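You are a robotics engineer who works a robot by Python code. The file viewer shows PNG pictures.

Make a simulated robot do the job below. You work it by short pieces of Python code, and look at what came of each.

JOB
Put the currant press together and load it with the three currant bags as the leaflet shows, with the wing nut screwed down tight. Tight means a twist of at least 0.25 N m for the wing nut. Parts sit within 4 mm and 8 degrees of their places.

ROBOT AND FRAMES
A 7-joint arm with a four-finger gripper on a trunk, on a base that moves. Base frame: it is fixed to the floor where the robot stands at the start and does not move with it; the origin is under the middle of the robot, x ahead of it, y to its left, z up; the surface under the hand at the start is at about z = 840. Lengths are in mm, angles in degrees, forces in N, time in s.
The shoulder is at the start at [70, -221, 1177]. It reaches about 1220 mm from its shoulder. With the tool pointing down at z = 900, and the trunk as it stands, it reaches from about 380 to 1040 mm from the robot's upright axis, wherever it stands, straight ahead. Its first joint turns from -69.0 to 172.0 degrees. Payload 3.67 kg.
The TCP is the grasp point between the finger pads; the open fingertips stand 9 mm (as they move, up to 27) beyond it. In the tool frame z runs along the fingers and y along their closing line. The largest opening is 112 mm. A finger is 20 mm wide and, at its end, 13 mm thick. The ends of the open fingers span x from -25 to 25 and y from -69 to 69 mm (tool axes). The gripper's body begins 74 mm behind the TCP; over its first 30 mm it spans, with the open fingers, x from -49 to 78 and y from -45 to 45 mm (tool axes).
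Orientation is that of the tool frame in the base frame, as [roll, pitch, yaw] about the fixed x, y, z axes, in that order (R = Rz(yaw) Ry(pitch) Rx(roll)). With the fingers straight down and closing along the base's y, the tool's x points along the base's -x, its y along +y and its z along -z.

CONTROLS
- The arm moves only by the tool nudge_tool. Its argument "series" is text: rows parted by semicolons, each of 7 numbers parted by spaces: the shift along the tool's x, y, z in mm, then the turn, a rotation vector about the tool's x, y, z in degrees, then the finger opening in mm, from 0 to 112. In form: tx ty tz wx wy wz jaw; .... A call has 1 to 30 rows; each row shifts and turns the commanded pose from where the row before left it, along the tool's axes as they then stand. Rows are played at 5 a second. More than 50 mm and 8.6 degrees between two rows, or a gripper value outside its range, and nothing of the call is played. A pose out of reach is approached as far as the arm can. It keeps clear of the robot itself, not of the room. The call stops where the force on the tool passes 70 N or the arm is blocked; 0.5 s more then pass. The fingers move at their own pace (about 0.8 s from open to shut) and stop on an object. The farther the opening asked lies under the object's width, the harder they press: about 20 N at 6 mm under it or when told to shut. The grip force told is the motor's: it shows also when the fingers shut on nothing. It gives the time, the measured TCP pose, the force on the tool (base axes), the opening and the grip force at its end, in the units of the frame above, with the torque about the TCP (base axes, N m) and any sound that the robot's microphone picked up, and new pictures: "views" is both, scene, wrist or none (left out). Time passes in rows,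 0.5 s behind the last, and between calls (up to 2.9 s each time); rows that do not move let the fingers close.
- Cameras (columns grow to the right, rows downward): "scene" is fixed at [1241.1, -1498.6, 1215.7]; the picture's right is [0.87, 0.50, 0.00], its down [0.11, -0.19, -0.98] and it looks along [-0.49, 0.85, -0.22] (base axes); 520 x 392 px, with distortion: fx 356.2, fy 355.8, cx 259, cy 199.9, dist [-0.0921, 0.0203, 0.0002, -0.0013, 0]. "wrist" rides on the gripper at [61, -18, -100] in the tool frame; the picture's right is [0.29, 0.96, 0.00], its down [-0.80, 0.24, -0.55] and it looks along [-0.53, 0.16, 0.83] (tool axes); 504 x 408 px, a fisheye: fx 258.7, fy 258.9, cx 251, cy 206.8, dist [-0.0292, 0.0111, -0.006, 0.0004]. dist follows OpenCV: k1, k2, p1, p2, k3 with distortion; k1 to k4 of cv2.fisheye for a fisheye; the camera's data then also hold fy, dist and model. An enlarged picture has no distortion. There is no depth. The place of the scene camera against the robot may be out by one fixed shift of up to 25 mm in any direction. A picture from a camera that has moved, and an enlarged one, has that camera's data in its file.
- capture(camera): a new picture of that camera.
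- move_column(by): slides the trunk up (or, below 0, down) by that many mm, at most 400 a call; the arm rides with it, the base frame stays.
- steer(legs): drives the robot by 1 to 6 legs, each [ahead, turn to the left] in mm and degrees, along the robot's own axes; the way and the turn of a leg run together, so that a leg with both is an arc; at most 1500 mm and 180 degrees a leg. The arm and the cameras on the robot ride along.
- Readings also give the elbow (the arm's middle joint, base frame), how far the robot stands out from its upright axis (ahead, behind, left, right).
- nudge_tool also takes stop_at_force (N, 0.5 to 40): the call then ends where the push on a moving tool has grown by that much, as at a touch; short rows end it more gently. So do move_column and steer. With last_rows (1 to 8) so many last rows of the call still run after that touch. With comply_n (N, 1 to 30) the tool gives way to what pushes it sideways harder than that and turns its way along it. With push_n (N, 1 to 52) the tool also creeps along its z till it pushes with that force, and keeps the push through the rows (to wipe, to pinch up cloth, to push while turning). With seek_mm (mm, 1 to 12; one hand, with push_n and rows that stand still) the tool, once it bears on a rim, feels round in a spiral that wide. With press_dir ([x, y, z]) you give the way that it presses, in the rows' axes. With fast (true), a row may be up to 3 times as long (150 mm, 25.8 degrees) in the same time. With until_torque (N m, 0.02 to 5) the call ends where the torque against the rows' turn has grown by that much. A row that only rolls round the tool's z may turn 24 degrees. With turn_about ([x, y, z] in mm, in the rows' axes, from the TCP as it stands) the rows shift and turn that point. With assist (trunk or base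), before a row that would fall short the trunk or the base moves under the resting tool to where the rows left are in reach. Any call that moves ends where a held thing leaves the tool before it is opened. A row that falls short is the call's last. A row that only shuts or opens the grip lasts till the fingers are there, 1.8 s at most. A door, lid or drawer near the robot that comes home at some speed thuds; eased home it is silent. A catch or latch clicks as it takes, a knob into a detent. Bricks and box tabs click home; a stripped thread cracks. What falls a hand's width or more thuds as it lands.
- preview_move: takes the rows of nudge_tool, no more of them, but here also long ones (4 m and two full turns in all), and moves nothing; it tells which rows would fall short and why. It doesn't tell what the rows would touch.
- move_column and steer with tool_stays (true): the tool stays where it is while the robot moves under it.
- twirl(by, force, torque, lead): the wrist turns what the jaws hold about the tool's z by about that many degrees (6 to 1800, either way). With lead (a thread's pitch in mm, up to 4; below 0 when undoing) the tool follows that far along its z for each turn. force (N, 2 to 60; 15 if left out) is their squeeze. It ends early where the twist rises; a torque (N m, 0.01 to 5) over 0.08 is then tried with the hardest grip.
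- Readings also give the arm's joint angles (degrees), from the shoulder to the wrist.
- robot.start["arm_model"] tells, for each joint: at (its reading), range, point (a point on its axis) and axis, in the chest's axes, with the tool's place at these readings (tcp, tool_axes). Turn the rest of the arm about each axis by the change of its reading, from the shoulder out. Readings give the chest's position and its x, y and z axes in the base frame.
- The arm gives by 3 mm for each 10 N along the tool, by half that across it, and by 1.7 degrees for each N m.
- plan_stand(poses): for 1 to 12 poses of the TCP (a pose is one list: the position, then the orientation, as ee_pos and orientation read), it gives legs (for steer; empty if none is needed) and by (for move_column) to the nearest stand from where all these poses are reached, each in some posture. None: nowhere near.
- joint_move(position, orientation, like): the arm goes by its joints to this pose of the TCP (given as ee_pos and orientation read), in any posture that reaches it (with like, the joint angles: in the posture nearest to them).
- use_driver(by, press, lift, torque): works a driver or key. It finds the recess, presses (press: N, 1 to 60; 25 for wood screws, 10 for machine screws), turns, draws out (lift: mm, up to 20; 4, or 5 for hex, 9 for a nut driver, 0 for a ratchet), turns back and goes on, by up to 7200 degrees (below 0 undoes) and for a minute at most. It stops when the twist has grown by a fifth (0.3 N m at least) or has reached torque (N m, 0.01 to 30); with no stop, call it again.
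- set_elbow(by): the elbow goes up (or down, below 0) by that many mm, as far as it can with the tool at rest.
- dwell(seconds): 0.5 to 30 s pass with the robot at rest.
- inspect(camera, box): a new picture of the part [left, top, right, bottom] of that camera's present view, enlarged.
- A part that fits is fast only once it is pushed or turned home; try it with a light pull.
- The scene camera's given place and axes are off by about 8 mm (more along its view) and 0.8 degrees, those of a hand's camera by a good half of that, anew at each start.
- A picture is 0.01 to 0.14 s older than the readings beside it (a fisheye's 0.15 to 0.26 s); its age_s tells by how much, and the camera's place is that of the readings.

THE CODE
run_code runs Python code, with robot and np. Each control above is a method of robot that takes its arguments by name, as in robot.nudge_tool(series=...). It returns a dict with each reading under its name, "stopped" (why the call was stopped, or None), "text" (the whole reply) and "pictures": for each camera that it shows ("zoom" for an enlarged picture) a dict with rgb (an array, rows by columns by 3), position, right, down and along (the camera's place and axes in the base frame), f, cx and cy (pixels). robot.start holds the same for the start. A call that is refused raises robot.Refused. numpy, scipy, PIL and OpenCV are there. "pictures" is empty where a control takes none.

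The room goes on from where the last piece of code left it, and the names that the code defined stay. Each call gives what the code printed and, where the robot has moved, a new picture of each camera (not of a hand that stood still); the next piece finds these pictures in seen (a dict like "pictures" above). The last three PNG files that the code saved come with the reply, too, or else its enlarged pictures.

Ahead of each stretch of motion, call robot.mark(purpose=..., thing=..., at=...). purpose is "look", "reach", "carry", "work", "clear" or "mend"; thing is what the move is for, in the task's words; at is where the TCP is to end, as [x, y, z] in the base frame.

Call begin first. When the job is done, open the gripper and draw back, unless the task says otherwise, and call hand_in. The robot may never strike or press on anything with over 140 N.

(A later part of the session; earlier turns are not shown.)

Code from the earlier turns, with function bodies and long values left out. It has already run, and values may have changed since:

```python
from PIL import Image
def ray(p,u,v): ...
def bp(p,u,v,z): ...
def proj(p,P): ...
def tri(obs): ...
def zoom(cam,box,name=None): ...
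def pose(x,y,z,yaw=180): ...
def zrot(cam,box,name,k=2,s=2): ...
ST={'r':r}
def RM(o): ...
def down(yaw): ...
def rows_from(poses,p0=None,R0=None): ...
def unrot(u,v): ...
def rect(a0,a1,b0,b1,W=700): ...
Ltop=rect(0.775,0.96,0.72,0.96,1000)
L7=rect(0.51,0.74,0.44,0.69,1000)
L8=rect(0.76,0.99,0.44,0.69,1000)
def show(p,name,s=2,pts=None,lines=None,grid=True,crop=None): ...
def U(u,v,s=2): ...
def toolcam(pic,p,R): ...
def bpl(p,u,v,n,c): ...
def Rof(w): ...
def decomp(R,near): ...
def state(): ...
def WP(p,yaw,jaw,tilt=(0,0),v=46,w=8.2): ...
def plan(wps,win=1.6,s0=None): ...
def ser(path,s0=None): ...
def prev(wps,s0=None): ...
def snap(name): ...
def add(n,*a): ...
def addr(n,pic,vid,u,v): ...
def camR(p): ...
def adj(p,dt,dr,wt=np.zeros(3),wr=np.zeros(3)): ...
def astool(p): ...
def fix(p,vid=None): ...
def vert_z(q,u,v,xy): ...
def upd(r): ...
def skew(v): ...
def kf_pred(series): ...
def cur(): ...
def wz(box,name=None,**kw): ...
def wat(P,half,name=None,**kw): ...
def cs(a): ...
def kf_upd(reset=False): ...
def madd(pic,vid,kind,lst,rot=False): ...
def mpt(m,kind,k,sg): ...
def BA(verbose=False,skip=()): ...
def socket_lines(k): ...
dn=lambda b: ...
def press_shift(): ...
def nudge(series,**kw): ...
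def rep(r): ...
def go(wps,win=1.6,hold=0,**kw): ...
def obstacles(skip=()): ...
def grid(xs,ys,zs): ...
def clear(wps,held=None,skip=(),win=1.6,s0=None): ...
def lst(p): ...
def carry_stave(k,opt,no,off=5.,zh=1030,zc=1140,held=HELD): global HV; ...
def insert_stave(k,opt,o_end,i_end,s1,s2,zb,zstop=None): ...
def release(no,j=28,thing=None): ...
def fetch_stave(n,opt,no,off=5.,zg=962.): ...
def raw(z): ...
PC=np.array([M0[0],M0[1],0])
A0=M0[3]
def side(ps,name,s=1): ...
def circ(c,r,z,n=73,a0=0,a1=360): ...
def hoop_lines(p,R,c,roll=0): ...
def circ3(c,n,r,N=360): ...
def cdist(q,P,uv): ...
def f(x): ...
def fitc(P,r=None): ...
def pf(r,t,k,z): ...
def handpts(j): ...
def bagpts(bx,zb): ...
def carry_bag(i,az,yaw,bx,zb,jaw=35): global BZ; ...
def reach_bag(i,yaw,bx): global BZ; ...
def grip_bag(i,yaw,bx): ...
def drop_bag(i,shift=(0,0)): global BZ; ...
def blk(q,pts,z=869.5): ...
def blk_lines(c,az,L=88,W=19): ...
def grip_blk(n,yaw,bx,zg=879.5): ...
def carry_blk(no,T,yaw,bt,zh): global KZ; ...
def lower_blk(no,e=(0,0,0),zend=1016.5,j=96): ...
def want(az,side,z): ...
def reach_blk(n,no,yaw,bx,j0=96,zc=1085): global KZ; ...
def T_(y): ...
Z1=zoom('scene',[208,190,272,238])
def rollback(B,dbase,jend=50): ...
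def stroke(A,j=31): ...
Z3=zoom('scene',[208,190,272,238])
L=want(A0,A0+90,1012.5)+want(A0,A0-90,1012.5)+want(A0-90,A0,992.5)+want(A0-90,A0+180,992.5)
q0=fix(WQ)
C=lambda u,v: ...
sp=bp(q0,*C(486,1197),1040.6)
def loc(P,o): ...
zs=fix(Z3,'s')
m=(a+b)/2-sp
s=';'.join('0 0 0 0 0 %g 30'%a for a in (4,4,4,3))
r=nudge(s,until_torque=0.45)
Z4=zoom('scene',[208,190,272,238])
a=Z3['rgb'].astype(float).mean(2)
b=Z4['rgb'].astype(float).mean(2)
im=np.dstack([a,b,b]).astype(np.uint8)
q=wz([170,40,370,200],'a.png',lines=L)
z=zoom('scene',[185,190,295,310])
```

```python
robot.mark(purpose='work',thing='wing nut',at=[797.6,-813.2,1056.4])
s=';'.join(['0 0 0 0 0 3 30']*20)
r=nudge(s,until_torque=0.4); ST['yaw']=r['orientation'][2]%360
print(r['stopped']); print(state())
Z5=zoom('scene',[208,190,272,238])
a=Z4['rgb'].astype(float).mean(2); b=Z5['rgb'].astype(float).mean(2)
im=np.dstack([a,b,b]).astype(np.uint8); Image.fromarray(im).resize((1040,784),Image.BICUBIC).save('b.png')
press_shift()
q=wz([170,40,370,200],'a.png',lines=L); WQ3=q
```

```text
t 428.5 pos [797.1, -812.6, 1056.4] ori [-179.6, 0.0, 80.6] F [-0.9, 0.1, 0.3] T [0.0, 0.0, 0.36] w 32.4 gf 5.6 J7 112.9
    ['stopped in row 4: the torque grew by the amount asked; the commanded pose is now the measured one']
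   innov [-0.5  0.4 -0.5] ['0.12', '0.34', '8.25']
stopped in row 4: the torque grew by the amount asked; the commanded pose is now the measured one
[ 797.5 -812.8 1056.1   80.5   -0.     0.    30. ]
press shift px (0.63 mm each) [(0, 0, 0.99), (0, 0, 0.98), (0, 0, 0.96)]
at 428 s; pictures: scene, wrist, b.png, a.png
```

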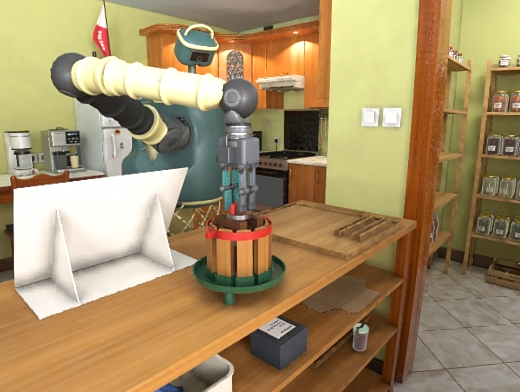

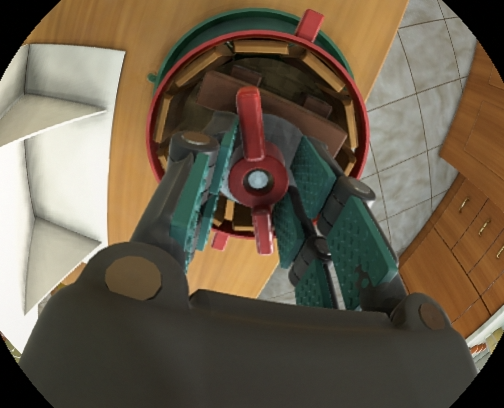

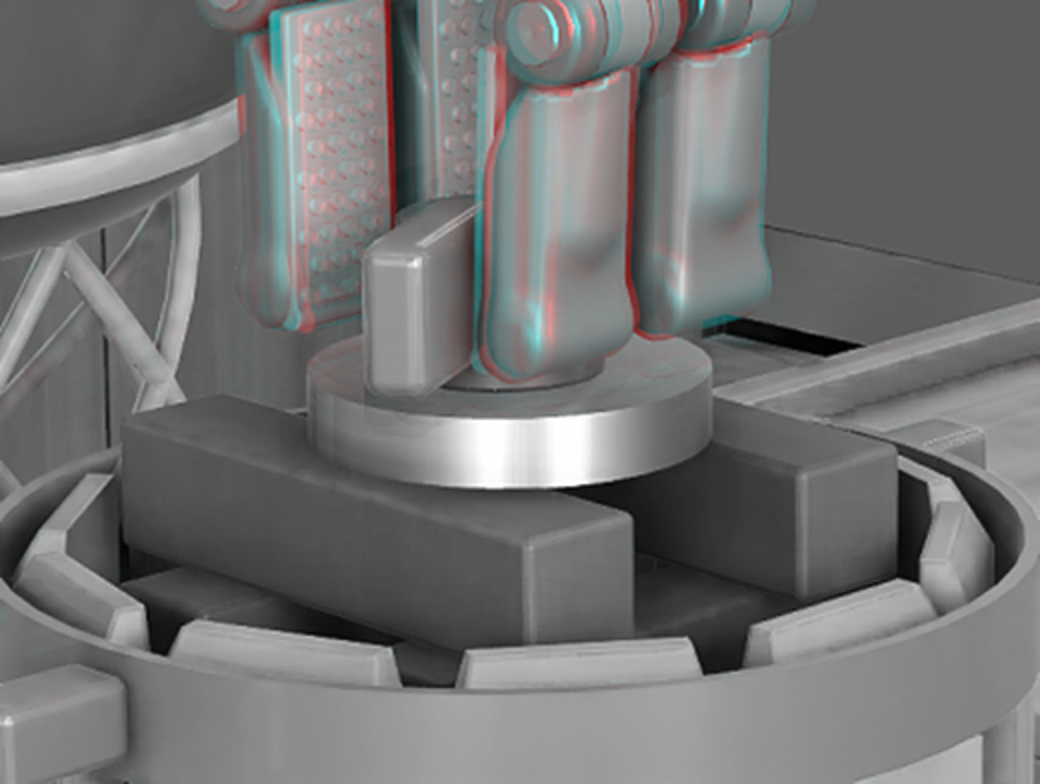

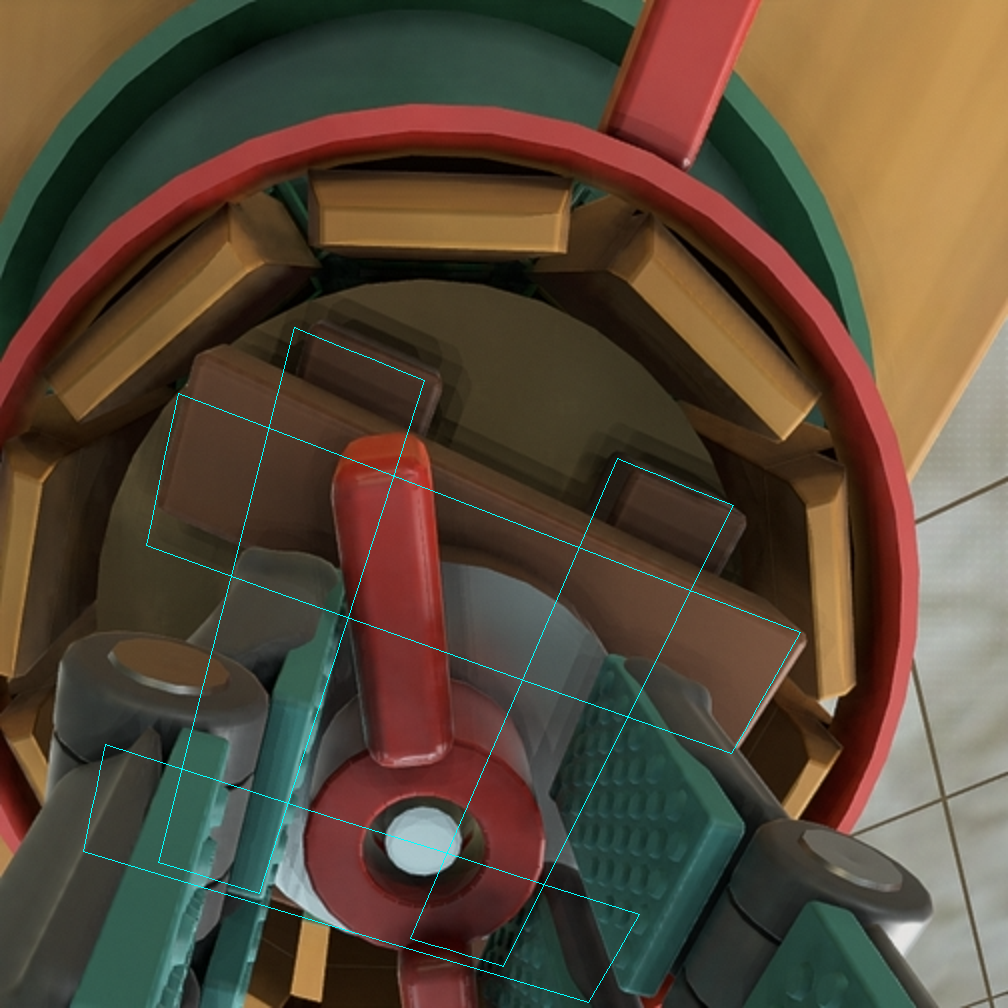

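```python
s0=state(); y=s0[3]
wps=[WP([s0[0],s0[1],s0[2]+1.5],y,70,v=0.75),WP([s0[0],s0[1],s0[2]+45],y,80,v=22),WP([775,-760,1200],y,80,v=40)]
print(prev(wps))
robot.mark(purpose='clear',thing='wing nut',at=[775,-760,1200])
s0=state(); path=plan(wps,1.6,s0); print(np.round(np.array(path),1))
```

```text
every row is in reach
None
[[ 797.5 -812.8 1056.3   80.5   -0.     0.    35.7]
 [ 797.5 -812.8 1056.9   80.5   -0.     0.    51.5]
 [ 797.5 -812.8 1062.2   80.5   -0.     0.    67. ]
 [ 797.5 -812.8 1078.5   80.5    0.     0.    74.8]
 [ 796.2 -809.7 1101.2   80.5    0.     0.    78.7]
 [ 790.9 -797.1 1130.4   80.5    0.     0.    80. ]
 [ 783.5 -779.8 1162.8   80.5    0.     0.    80. ]
 [ 777.2 -765.2 1190.2   80.5    0.     0.    80. ]
 [ 775.  -760.  1200.    80.5    0.     0.    80. ]]
at 428 s; pictures: scene, wrist
```

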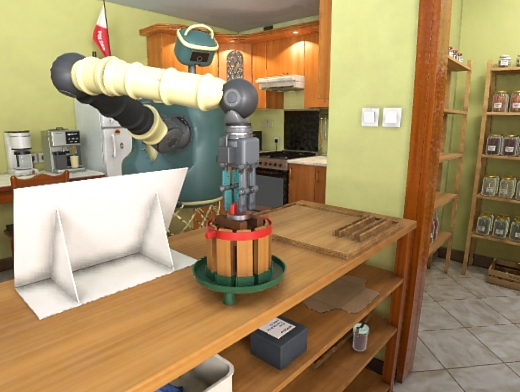

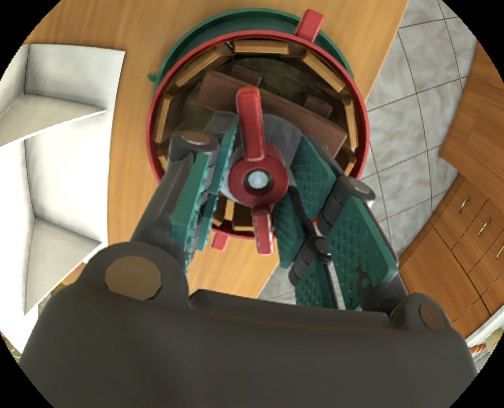

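```python
s0=state(); y=s0[3]
s1=s0.copy(); s1[6]=56
wps=[WP([s0[0],s0[1],s0[2]+45],y,76,v=22),WP([775,-760,1200],y,80,v=40)]
path=[s1]+plan(wps,1.6,s1)
robot.mark(purpose='clear',thing='wing nut',at=[775,-760,1200])
r=nudge(ser(path,s0)); ST['jaw']=80
print(state())
Z6=zoom('scene',[208,190,272,238]); show(Z6,'b.png',s=2)
press_shift()
q=wat([797.6,-813.2,1010],65,'a.png',lines=L); WQ4=q
```

```text
t 431.0 pos [776.9, -759.6, 1200.1] ori [-179.9, 0.1, 79.5] F [-0.9, -0.5, 0.4] T [-0.02, 0.03, 0.0] w 80.0 gf 0.0 J7 118.0
   innov [ 1.3 -0.1 -0.5] ['-0.02', '0.13', '-0.99']
[ 775.9 -759.9 1199.7   80.    -0.     0.    80. ]
press shift px (0.63 mm each) [(0, 0, 0.99), (0, 0, 0.98), (0, 0, 0.96)]
at 431 s; pictures: scene, wrist, b.png, a.png
```

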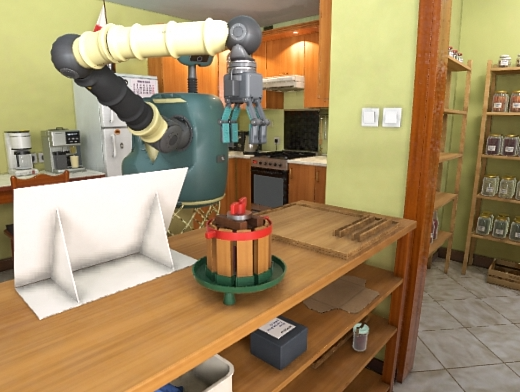

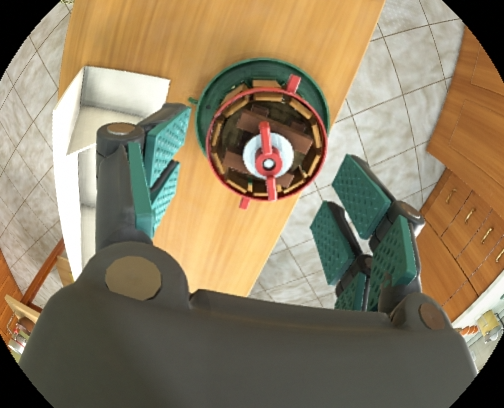

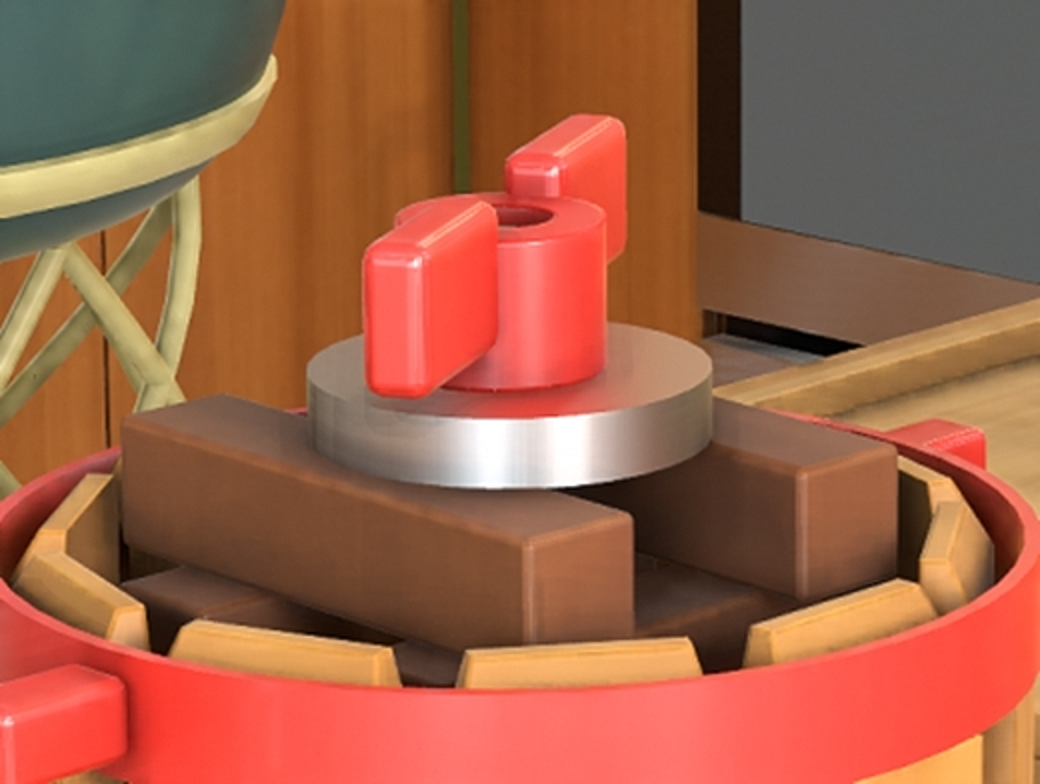

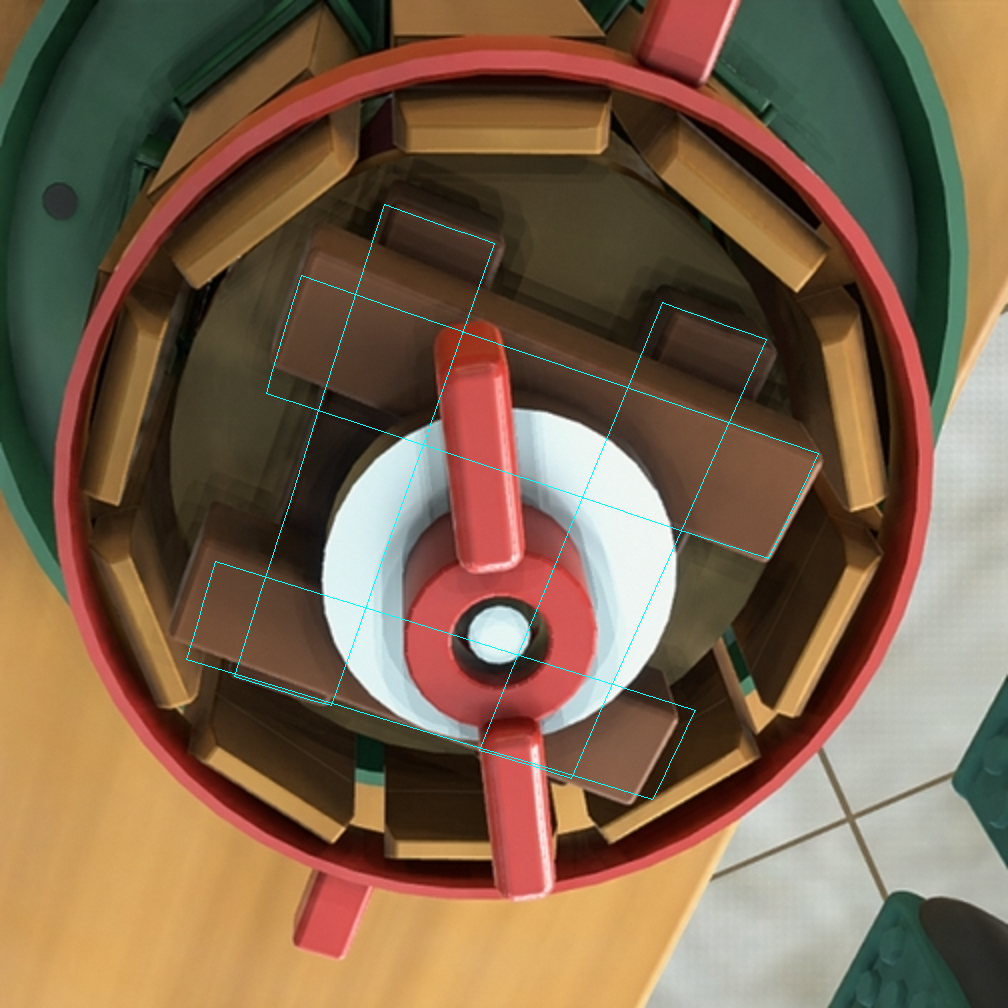

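```python
q4=fix(WQ4)
sp=bp(q4,*U(499,634),1040.6); print('spindle',sp)
for nm,pts in [('far',[(310,250),(272,368),(768,562),(824,458)]),('near',[(202,540),(169,640),(632,803),(680,713)])]:
    P=np.array([loc(bp(q4,*U(u,v),1012.2),sp) for u,v in pts]); d=(P[0]+P[1]-P[2]-P[3])/2
    print(nm,'centre',P.mean(0).round(1),'len %.1f'%np.linalg.norm(d),'angle %.1f'%np.degrees(np.arctan2(d[1],d[0])))
z=zoom('scene',[0,120,440,330]); show(z,'a.png',s=2)
```

```text
spindle [ 797.4 -814.2 1040.6]
far centre [-0.4 27.1] len 88.9 angle 2.9
near centre [  3.2 -23. ] len 88.8 angle 2.8
at 431 s; pictures: a.png
```

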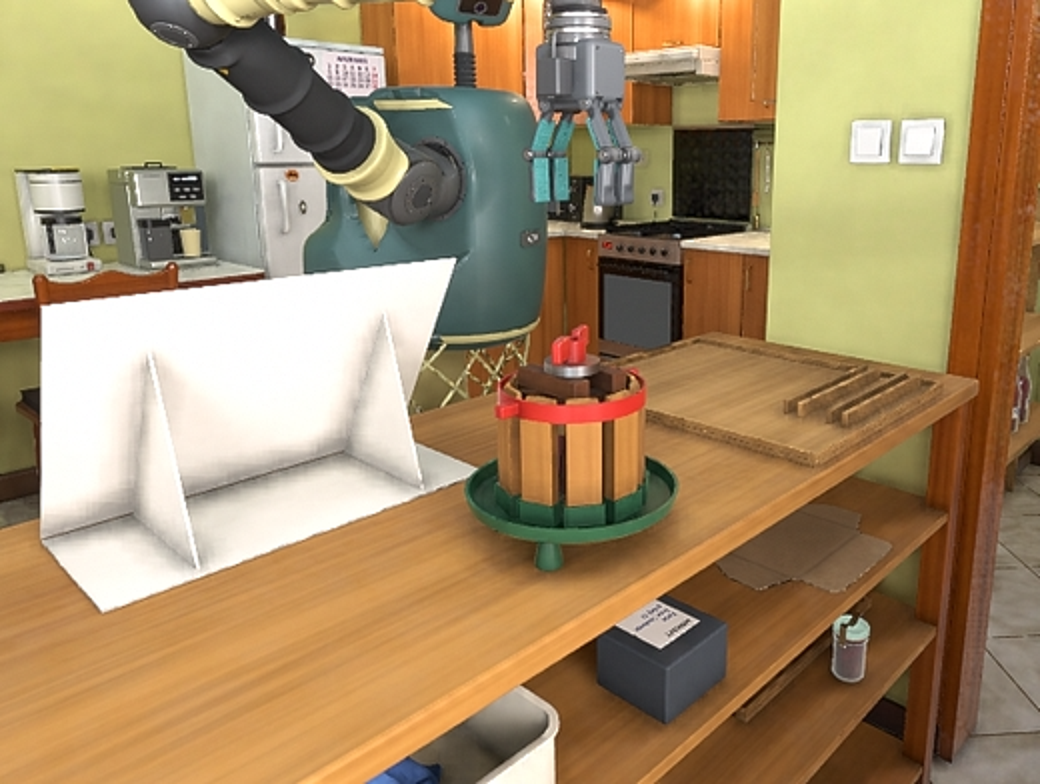

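```python
qa=wz([222,112,306,196]); qa=fix(qa)
im=Image.fromarray(qa['rgb']); print(im.size)
a=np.array(im.resize((im.width*3,im.height*3),Image.BICUBIC)).astype(float); a=np.clip((a/255)**0.7*280,0,255).astype(np.uint8)
Image.fromarray(a).save('a.png')
qb=fix(wz([186,46,346,216])); show(qb,'b.png',s=3)
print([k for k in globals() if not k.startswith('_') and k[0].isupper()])
```

```text
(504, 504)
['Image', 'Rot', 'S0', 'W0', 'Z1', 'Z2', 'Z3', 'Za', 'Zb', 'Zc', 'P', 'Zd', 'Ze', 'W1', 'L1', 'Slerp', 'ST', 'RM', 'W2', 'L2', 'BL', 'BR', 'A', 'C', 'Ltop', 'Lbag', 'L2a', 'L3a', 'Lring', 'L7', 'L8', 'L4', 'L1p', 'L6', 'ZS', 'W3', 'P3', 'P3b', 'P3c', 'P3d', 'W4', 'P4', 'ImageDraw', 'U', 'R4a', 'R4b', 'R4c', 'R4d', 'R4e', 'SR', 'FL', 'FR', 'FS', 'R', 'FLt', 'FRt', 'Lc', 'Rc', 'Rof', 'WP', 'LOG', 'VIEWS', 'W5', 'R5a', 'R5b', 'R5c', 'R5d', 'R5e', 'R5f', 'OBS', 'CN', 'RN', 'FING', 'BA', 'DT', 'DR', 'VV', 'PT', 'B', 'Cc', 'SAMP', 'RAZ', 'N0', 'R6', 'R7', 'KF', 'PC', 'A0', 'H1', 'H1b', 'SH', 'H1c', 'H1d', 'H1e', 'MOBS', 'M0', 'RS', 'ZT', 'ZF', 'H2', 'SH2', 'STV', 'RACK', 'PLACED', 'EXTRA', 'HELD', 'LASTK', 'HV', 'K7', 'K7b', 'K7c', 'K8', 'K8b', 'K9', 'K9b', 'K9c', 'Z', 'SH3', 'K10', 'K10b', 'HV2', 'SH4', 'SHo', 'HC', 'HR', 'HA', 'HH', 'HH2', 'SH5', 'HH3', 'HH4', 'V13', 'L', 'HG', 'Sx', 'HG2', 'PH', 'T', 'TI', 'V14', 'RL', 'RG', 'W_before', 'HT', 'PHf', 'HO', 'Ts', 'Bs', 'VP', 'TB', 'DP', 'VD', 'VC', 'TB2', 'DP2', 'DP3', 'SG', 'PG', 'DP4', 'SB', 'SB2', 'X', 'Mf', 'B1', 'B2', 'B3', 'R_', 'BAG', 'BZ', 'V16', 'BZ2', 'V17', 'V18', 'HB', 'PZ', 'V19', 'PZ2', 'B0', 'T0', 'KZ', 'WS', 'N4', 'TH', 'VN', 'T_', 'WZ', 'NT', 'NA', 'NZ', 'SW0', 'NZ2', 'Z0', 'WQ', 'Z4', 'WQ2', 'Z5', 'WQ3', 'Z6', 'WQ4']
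at 431 s; pictures: a.png, b.png
```

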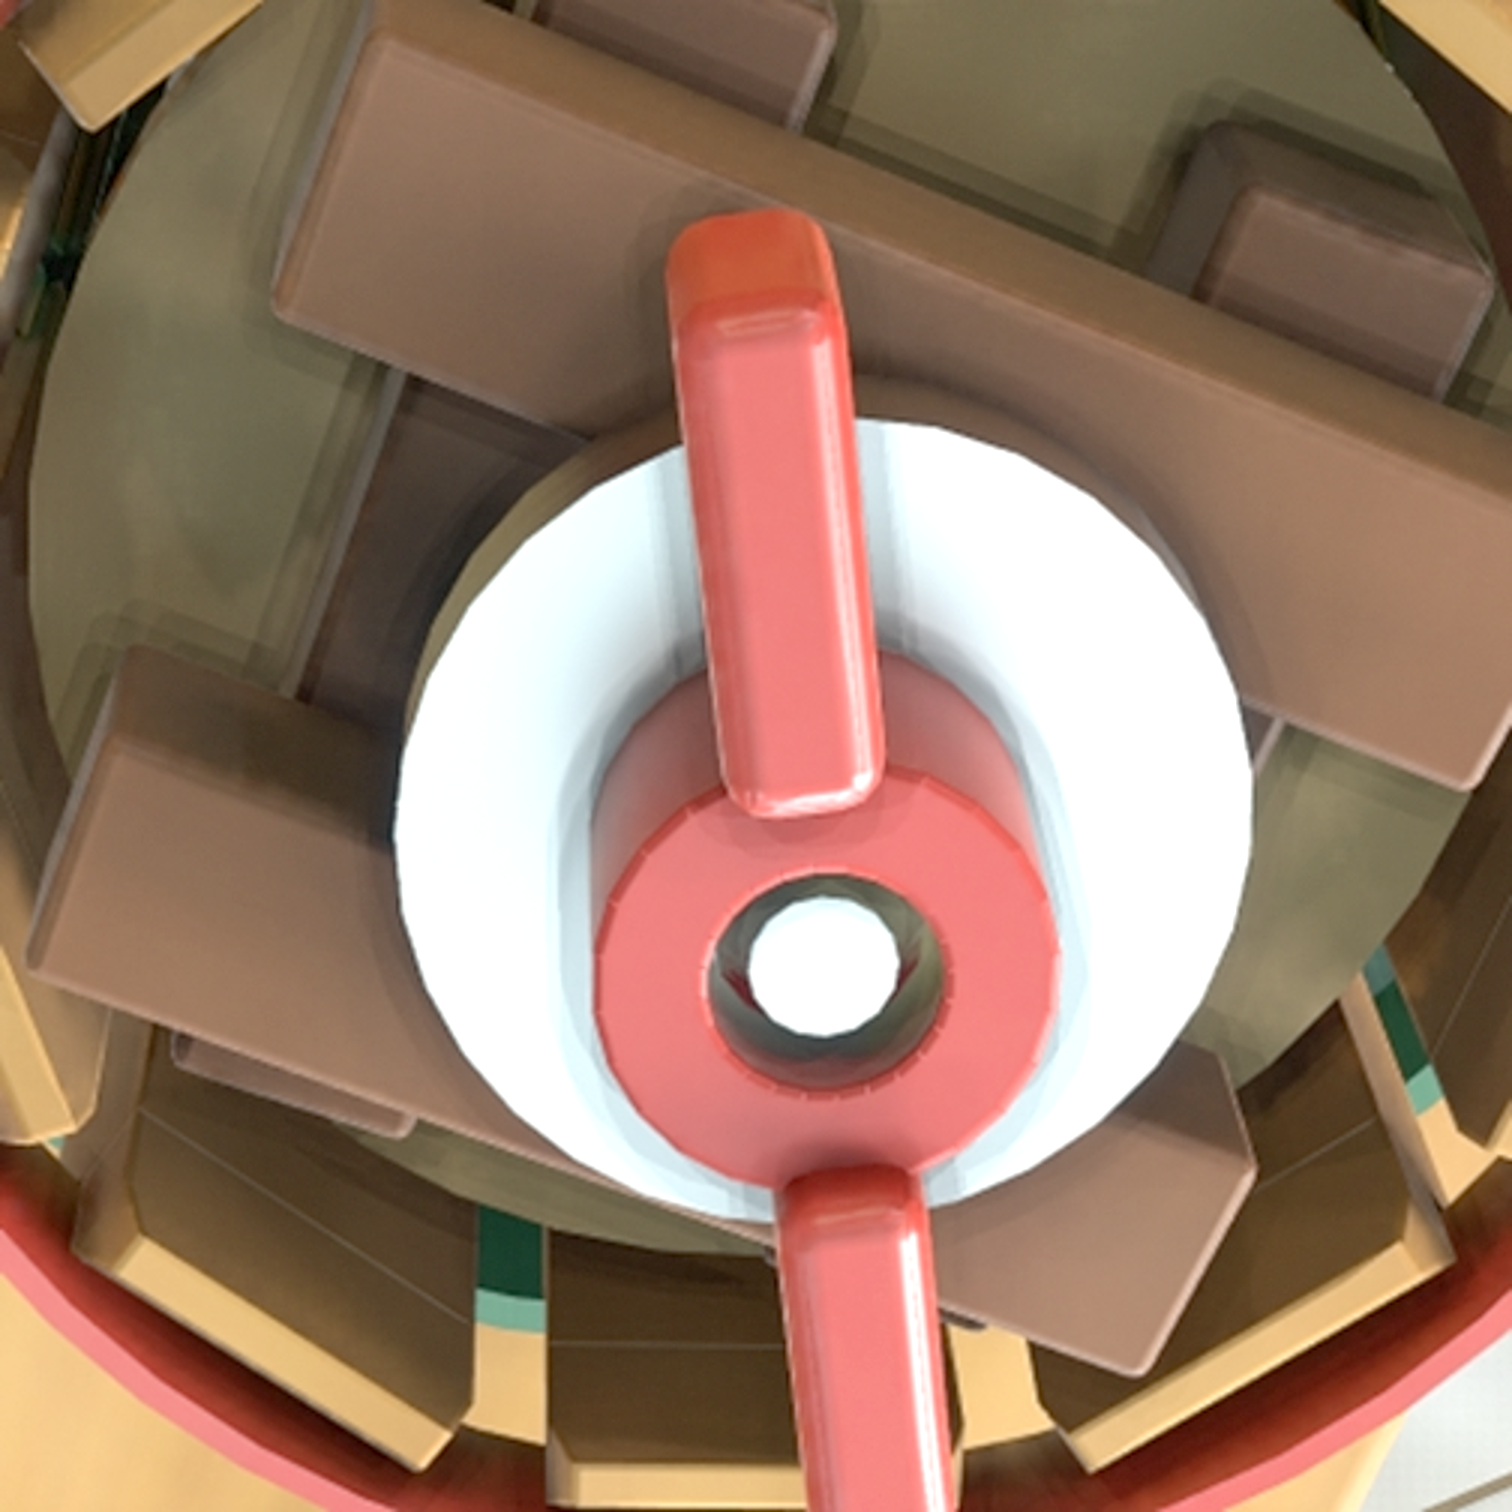

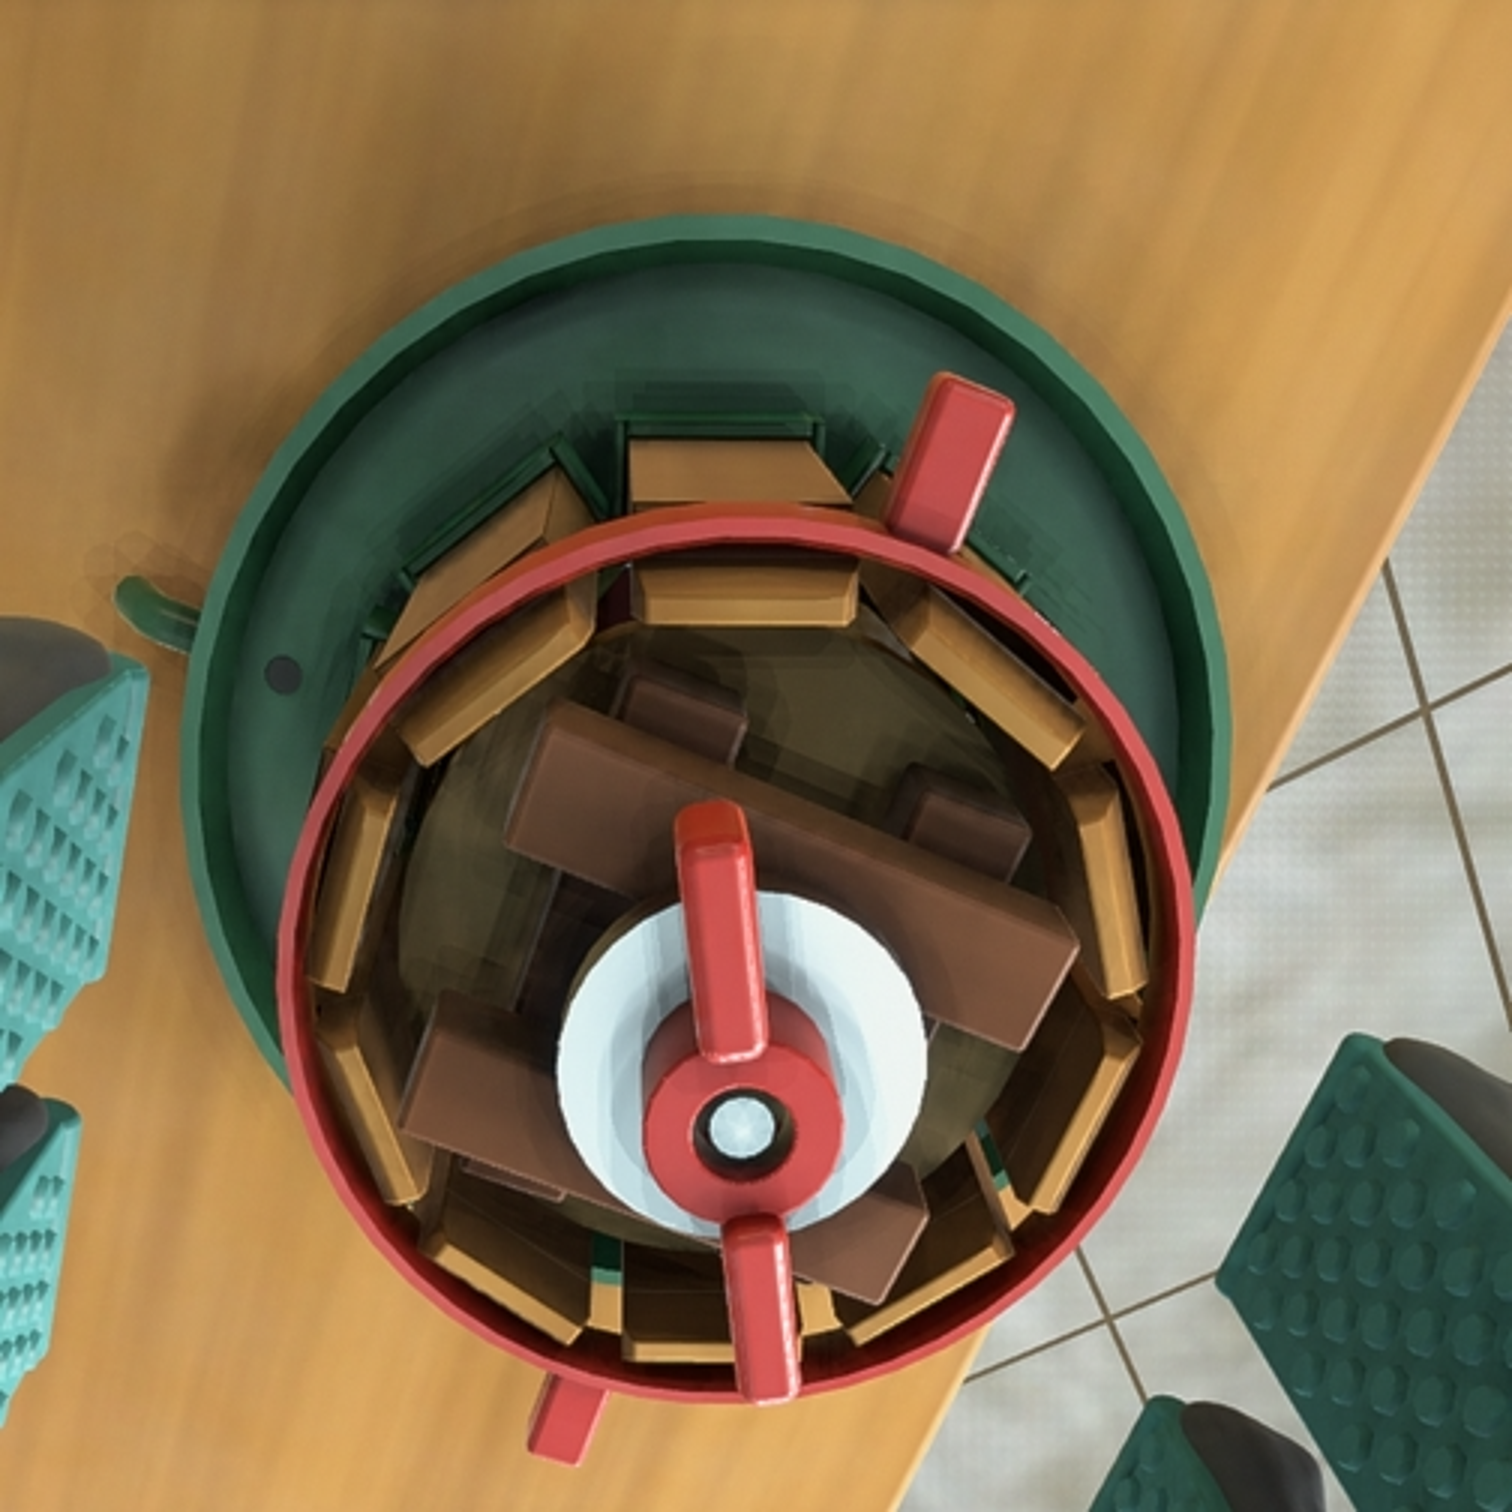

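```python
T3=lambda u,v:((u+0.5)/3-0.5,(v+0.5)/3-0.5)
def cf(q,pts,z): 
    x,e=fitc([bp(q,*T3(*p),z) for p in pts]); return np.round(x,1),round(e,2)
print('hub top',cf(qa,[(595,990),(1060,960),(925,770),(640,860),(640,1110),(1000,1120),(770,1187)],1044.3))
print('hub bot',cf(qa,[(592,830),(640,710),(700,665),(885,650),(960,682),(1025,760)],1022.5))
print('washer',cf(qa,[(396,830),(1253,790),(870,420),(480,595),(1160,555),(480,1040),(1150,1060),(690,1210)],1022.3))
print('spindle',bp(qa,*T3(824,967),1040.6))
for zr in (880,885,890):
    print('rim',zr,cf(qb,[(720,213),(181,780),(1232,740),(400,332),(1050,345),(250,520),(1180,520),(230,1010)],zr))
print('hoop',cf(qb,[(278,980),(1197,940),(730,1400),(360,1218),(1100,1225),(305,820),(1150,740)],996))
print('cam',qa['position'])
near=[(110,735),(24,968),(1145,1378),(1260,1168)]
for z in (1012.2,1010.2):
    P=np.array([bp(qa,*T3(*p),z) for p in near]); print(z,P.mean(0).round(1),[loc(p,PC).round(1) for p in P])
    print([loc(bp(qa,*T3(*p),z),PC).round(1) for p in [(372,35),(268,312),(1475,795)]])
print('drain hole az', (lambda d:np.degrees(np.arctan2(d[1],d[0])))(bp(qb,*T3(283,675),872)-PC))
zs=fix(Z6,'s'); print('scene axis px',(proj(zs,[[PC[0],PC[1],1030]])+0.5)*2-0.5)
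for zz in (1011,1012.2,1013):
    print(zz,[loc(bp(zs,*U(u,v),zz),PC).round(1) for u,v in [(122,420),(222,394),(634,514),(529,543),(898,444),(801,471)]])
```

```text
hub top (array([ 797.5, -813.7,   14.9]), 0.26)
hub bot (array([ 797.7, -814.1,   15.3]), 0.38)
washer (array([ 798.4, -813. ,   28.7]), 0.9)
spindle [ 797.5 -814.3 1040.6]
rim 880 (array([ 798.1, -817.7,  115.2]), 1.51)
rim 885 (array([ 797.7, -816.3,  113.8]), 1.49)
rim 890 (array([ 797.3, -814.9,  112.4]), 1.47)
hoop (array([ 798.8, -813.5,   76.8]), 0.66)
cam [ 766.9 -702.1 1298.1]
1012.2 [ 789.5 -836.  1012.2] [array([ 46.9, -11.9]), array([ 48.1, -30.7]), array([-41. , -36.2]), array([-42.1, -17.2])]
[array([43.5, 38.1]), array([44.8, 19.4]), array([-44.6,  14.1])]
1010.2 [ 789.7 -836.9 1010.2] [array([ 46.9, -12.7]), array([ 48.1, -31.6]), array([-41.6, -37.2]), array([-42.7, -18.1])]
[array([43.4, 37.7]), array([44.7, 18.8]), array([-45.2,  13.4])]
drain hole az 168.40037073662245
scene axis px [[502.  308.7]]
1011 [array([ 47.4, -30.3]), array([ 47.7, -10.7]), array([-41.1, -15.7]), array([-40.5, -35.3]), array([-43.7,  35.7]), array([-43.1,  15.8])]
1012.2 [array([ 44. , -33.2]), array([ 44.3, -13.7]), array([-44. , -18.7]), array([-43.4, -38.2]), array([-46.6,  32.4]), array([-46. ,  12.6])]
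1013 [array([ 41.7, -35.2]), array([ 42. , -15.7]), array([-45.9, -20.7]), array([-45.4, -40.1]), array([-48.5,  30.2]), array([-48. ,  10.5])]
at 431 s; pictures: none, as the robot has not moved
```

```python
for k in ('L1','L2','Ltop','Lbag','L2a','L3a','Lring','L7','L8','L4','L1p','L6'):
    v=globals()[k]; print(k,type(v), v['rgb'].shape if isinstance(v,dict) and 'rgb' in v else '')
side([L7,L8],'a.png'); show(Ltop,'b.png',s=2); show(L8,'c.png',s=2)
```

```text
L1 <class 'list'> 
L2 <class 'dict'> (504, 504, 3)
Ltop <class 'numpy.ndarray'> 
Lbag <class 'numpy.ndarray'> 
L2a <class 'numpy.ndarray'> 
L3a <class 'numpy.ndarray'> 
Lring <class 'numpy.ndarray'> 
L7 <class 'numpy.ndarray'> 
L8 <class 'numpy.ndarray'> 
L4 <class 'numpy.ndarray'> 
L1p <class 'numpy.ndarray'> 
L6 <class 'numpy.ndarray'> 
Traceback (most recent call last):
  File "code124", line 3, in <module>
    side([L7,L8],'a.png'); show(Ltop,'b.png',s=2); show(L8,'c.png',s=2)
    ~~~~^^^^^^^^^^^^^^^^^
  File "code44", line 6, in side
    ims=[np.array(Image.fromarray(p['rgb'])) for p in ps];h=max(i.shape[0] for i in ims)
                                  ~^^^^^^^
IndexError: only integers, slices (`:`), ellipsis (`...`), numpy.newaxis (`None`) and integer or boolean arrays are valid indices
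at 431 s; pictures: none, as the robot has not moved
```

```python
for k in ('Ltop','L7','L8'): print(k,globals()[k].shape)
Image.fromarray(L7).save('a.png'); Image.fromarray(L8).save('b.png'); Image.fromarray(Ltop).save('c.png')
```

```text
Ltop (938, 1000, 3)
L7 (786, 1000, 3)
L8 (786, 1000, 3)
at 431 s; pictures: a.png, b.png, c.png
```

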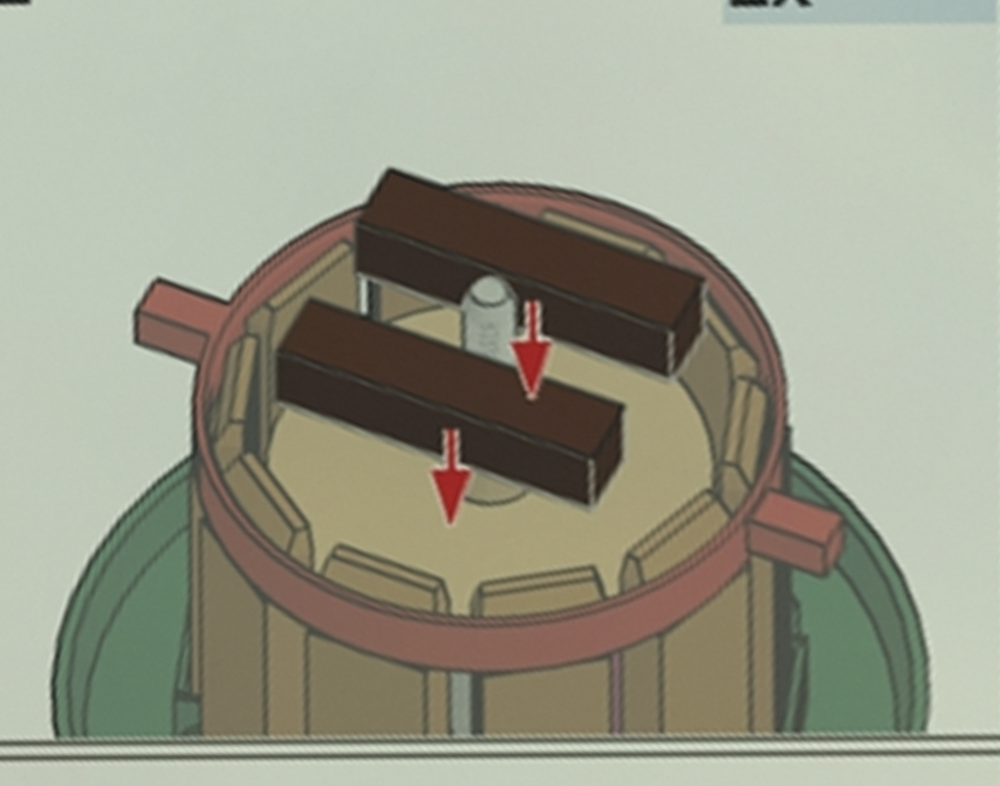

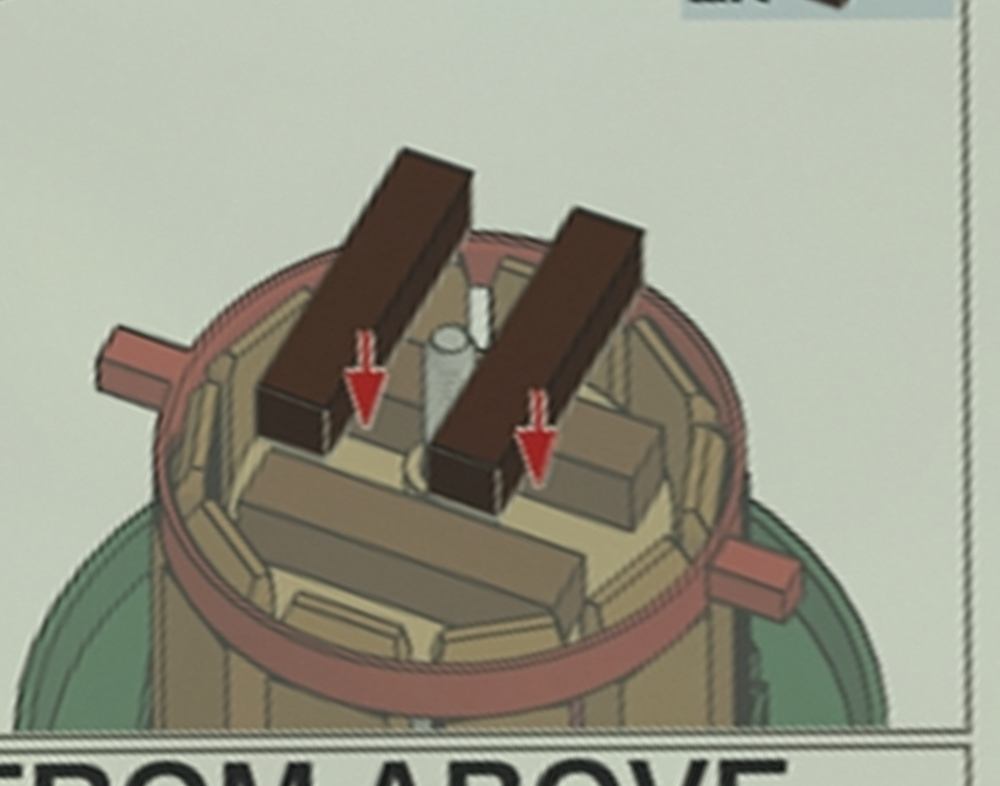

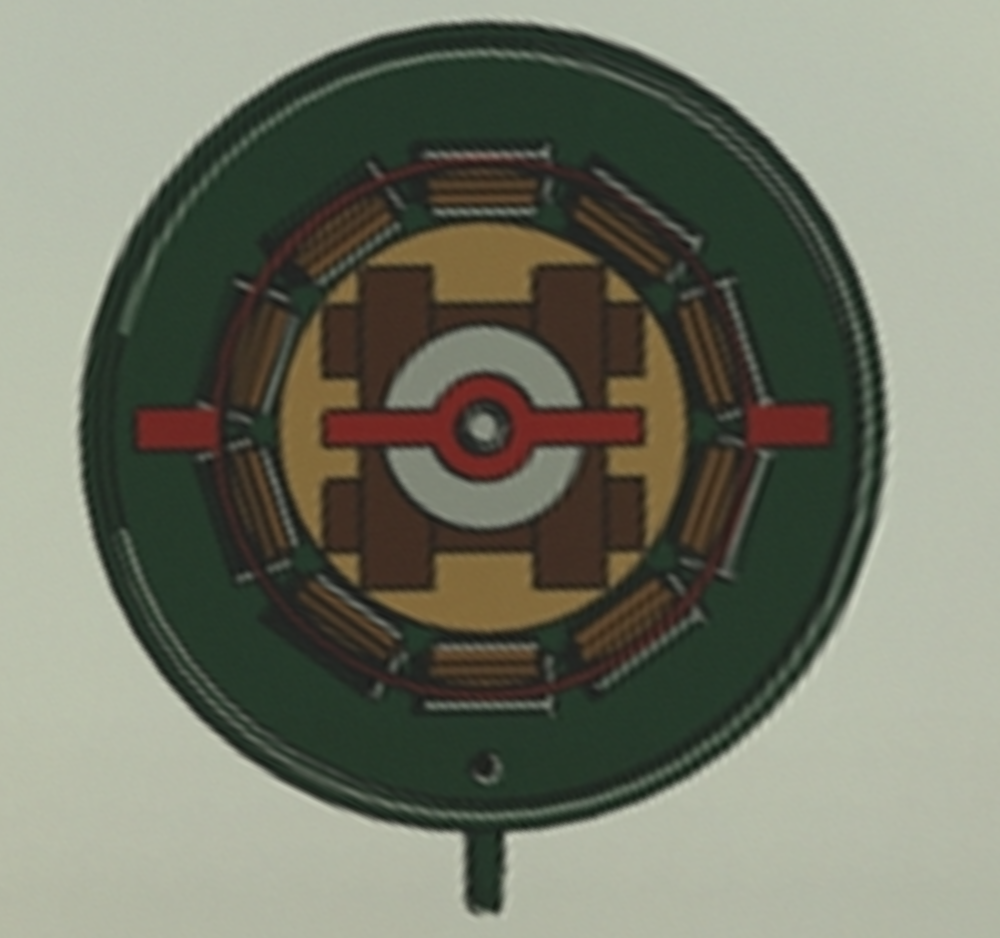

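Request:
hand_in()

```text
Handed in.
```

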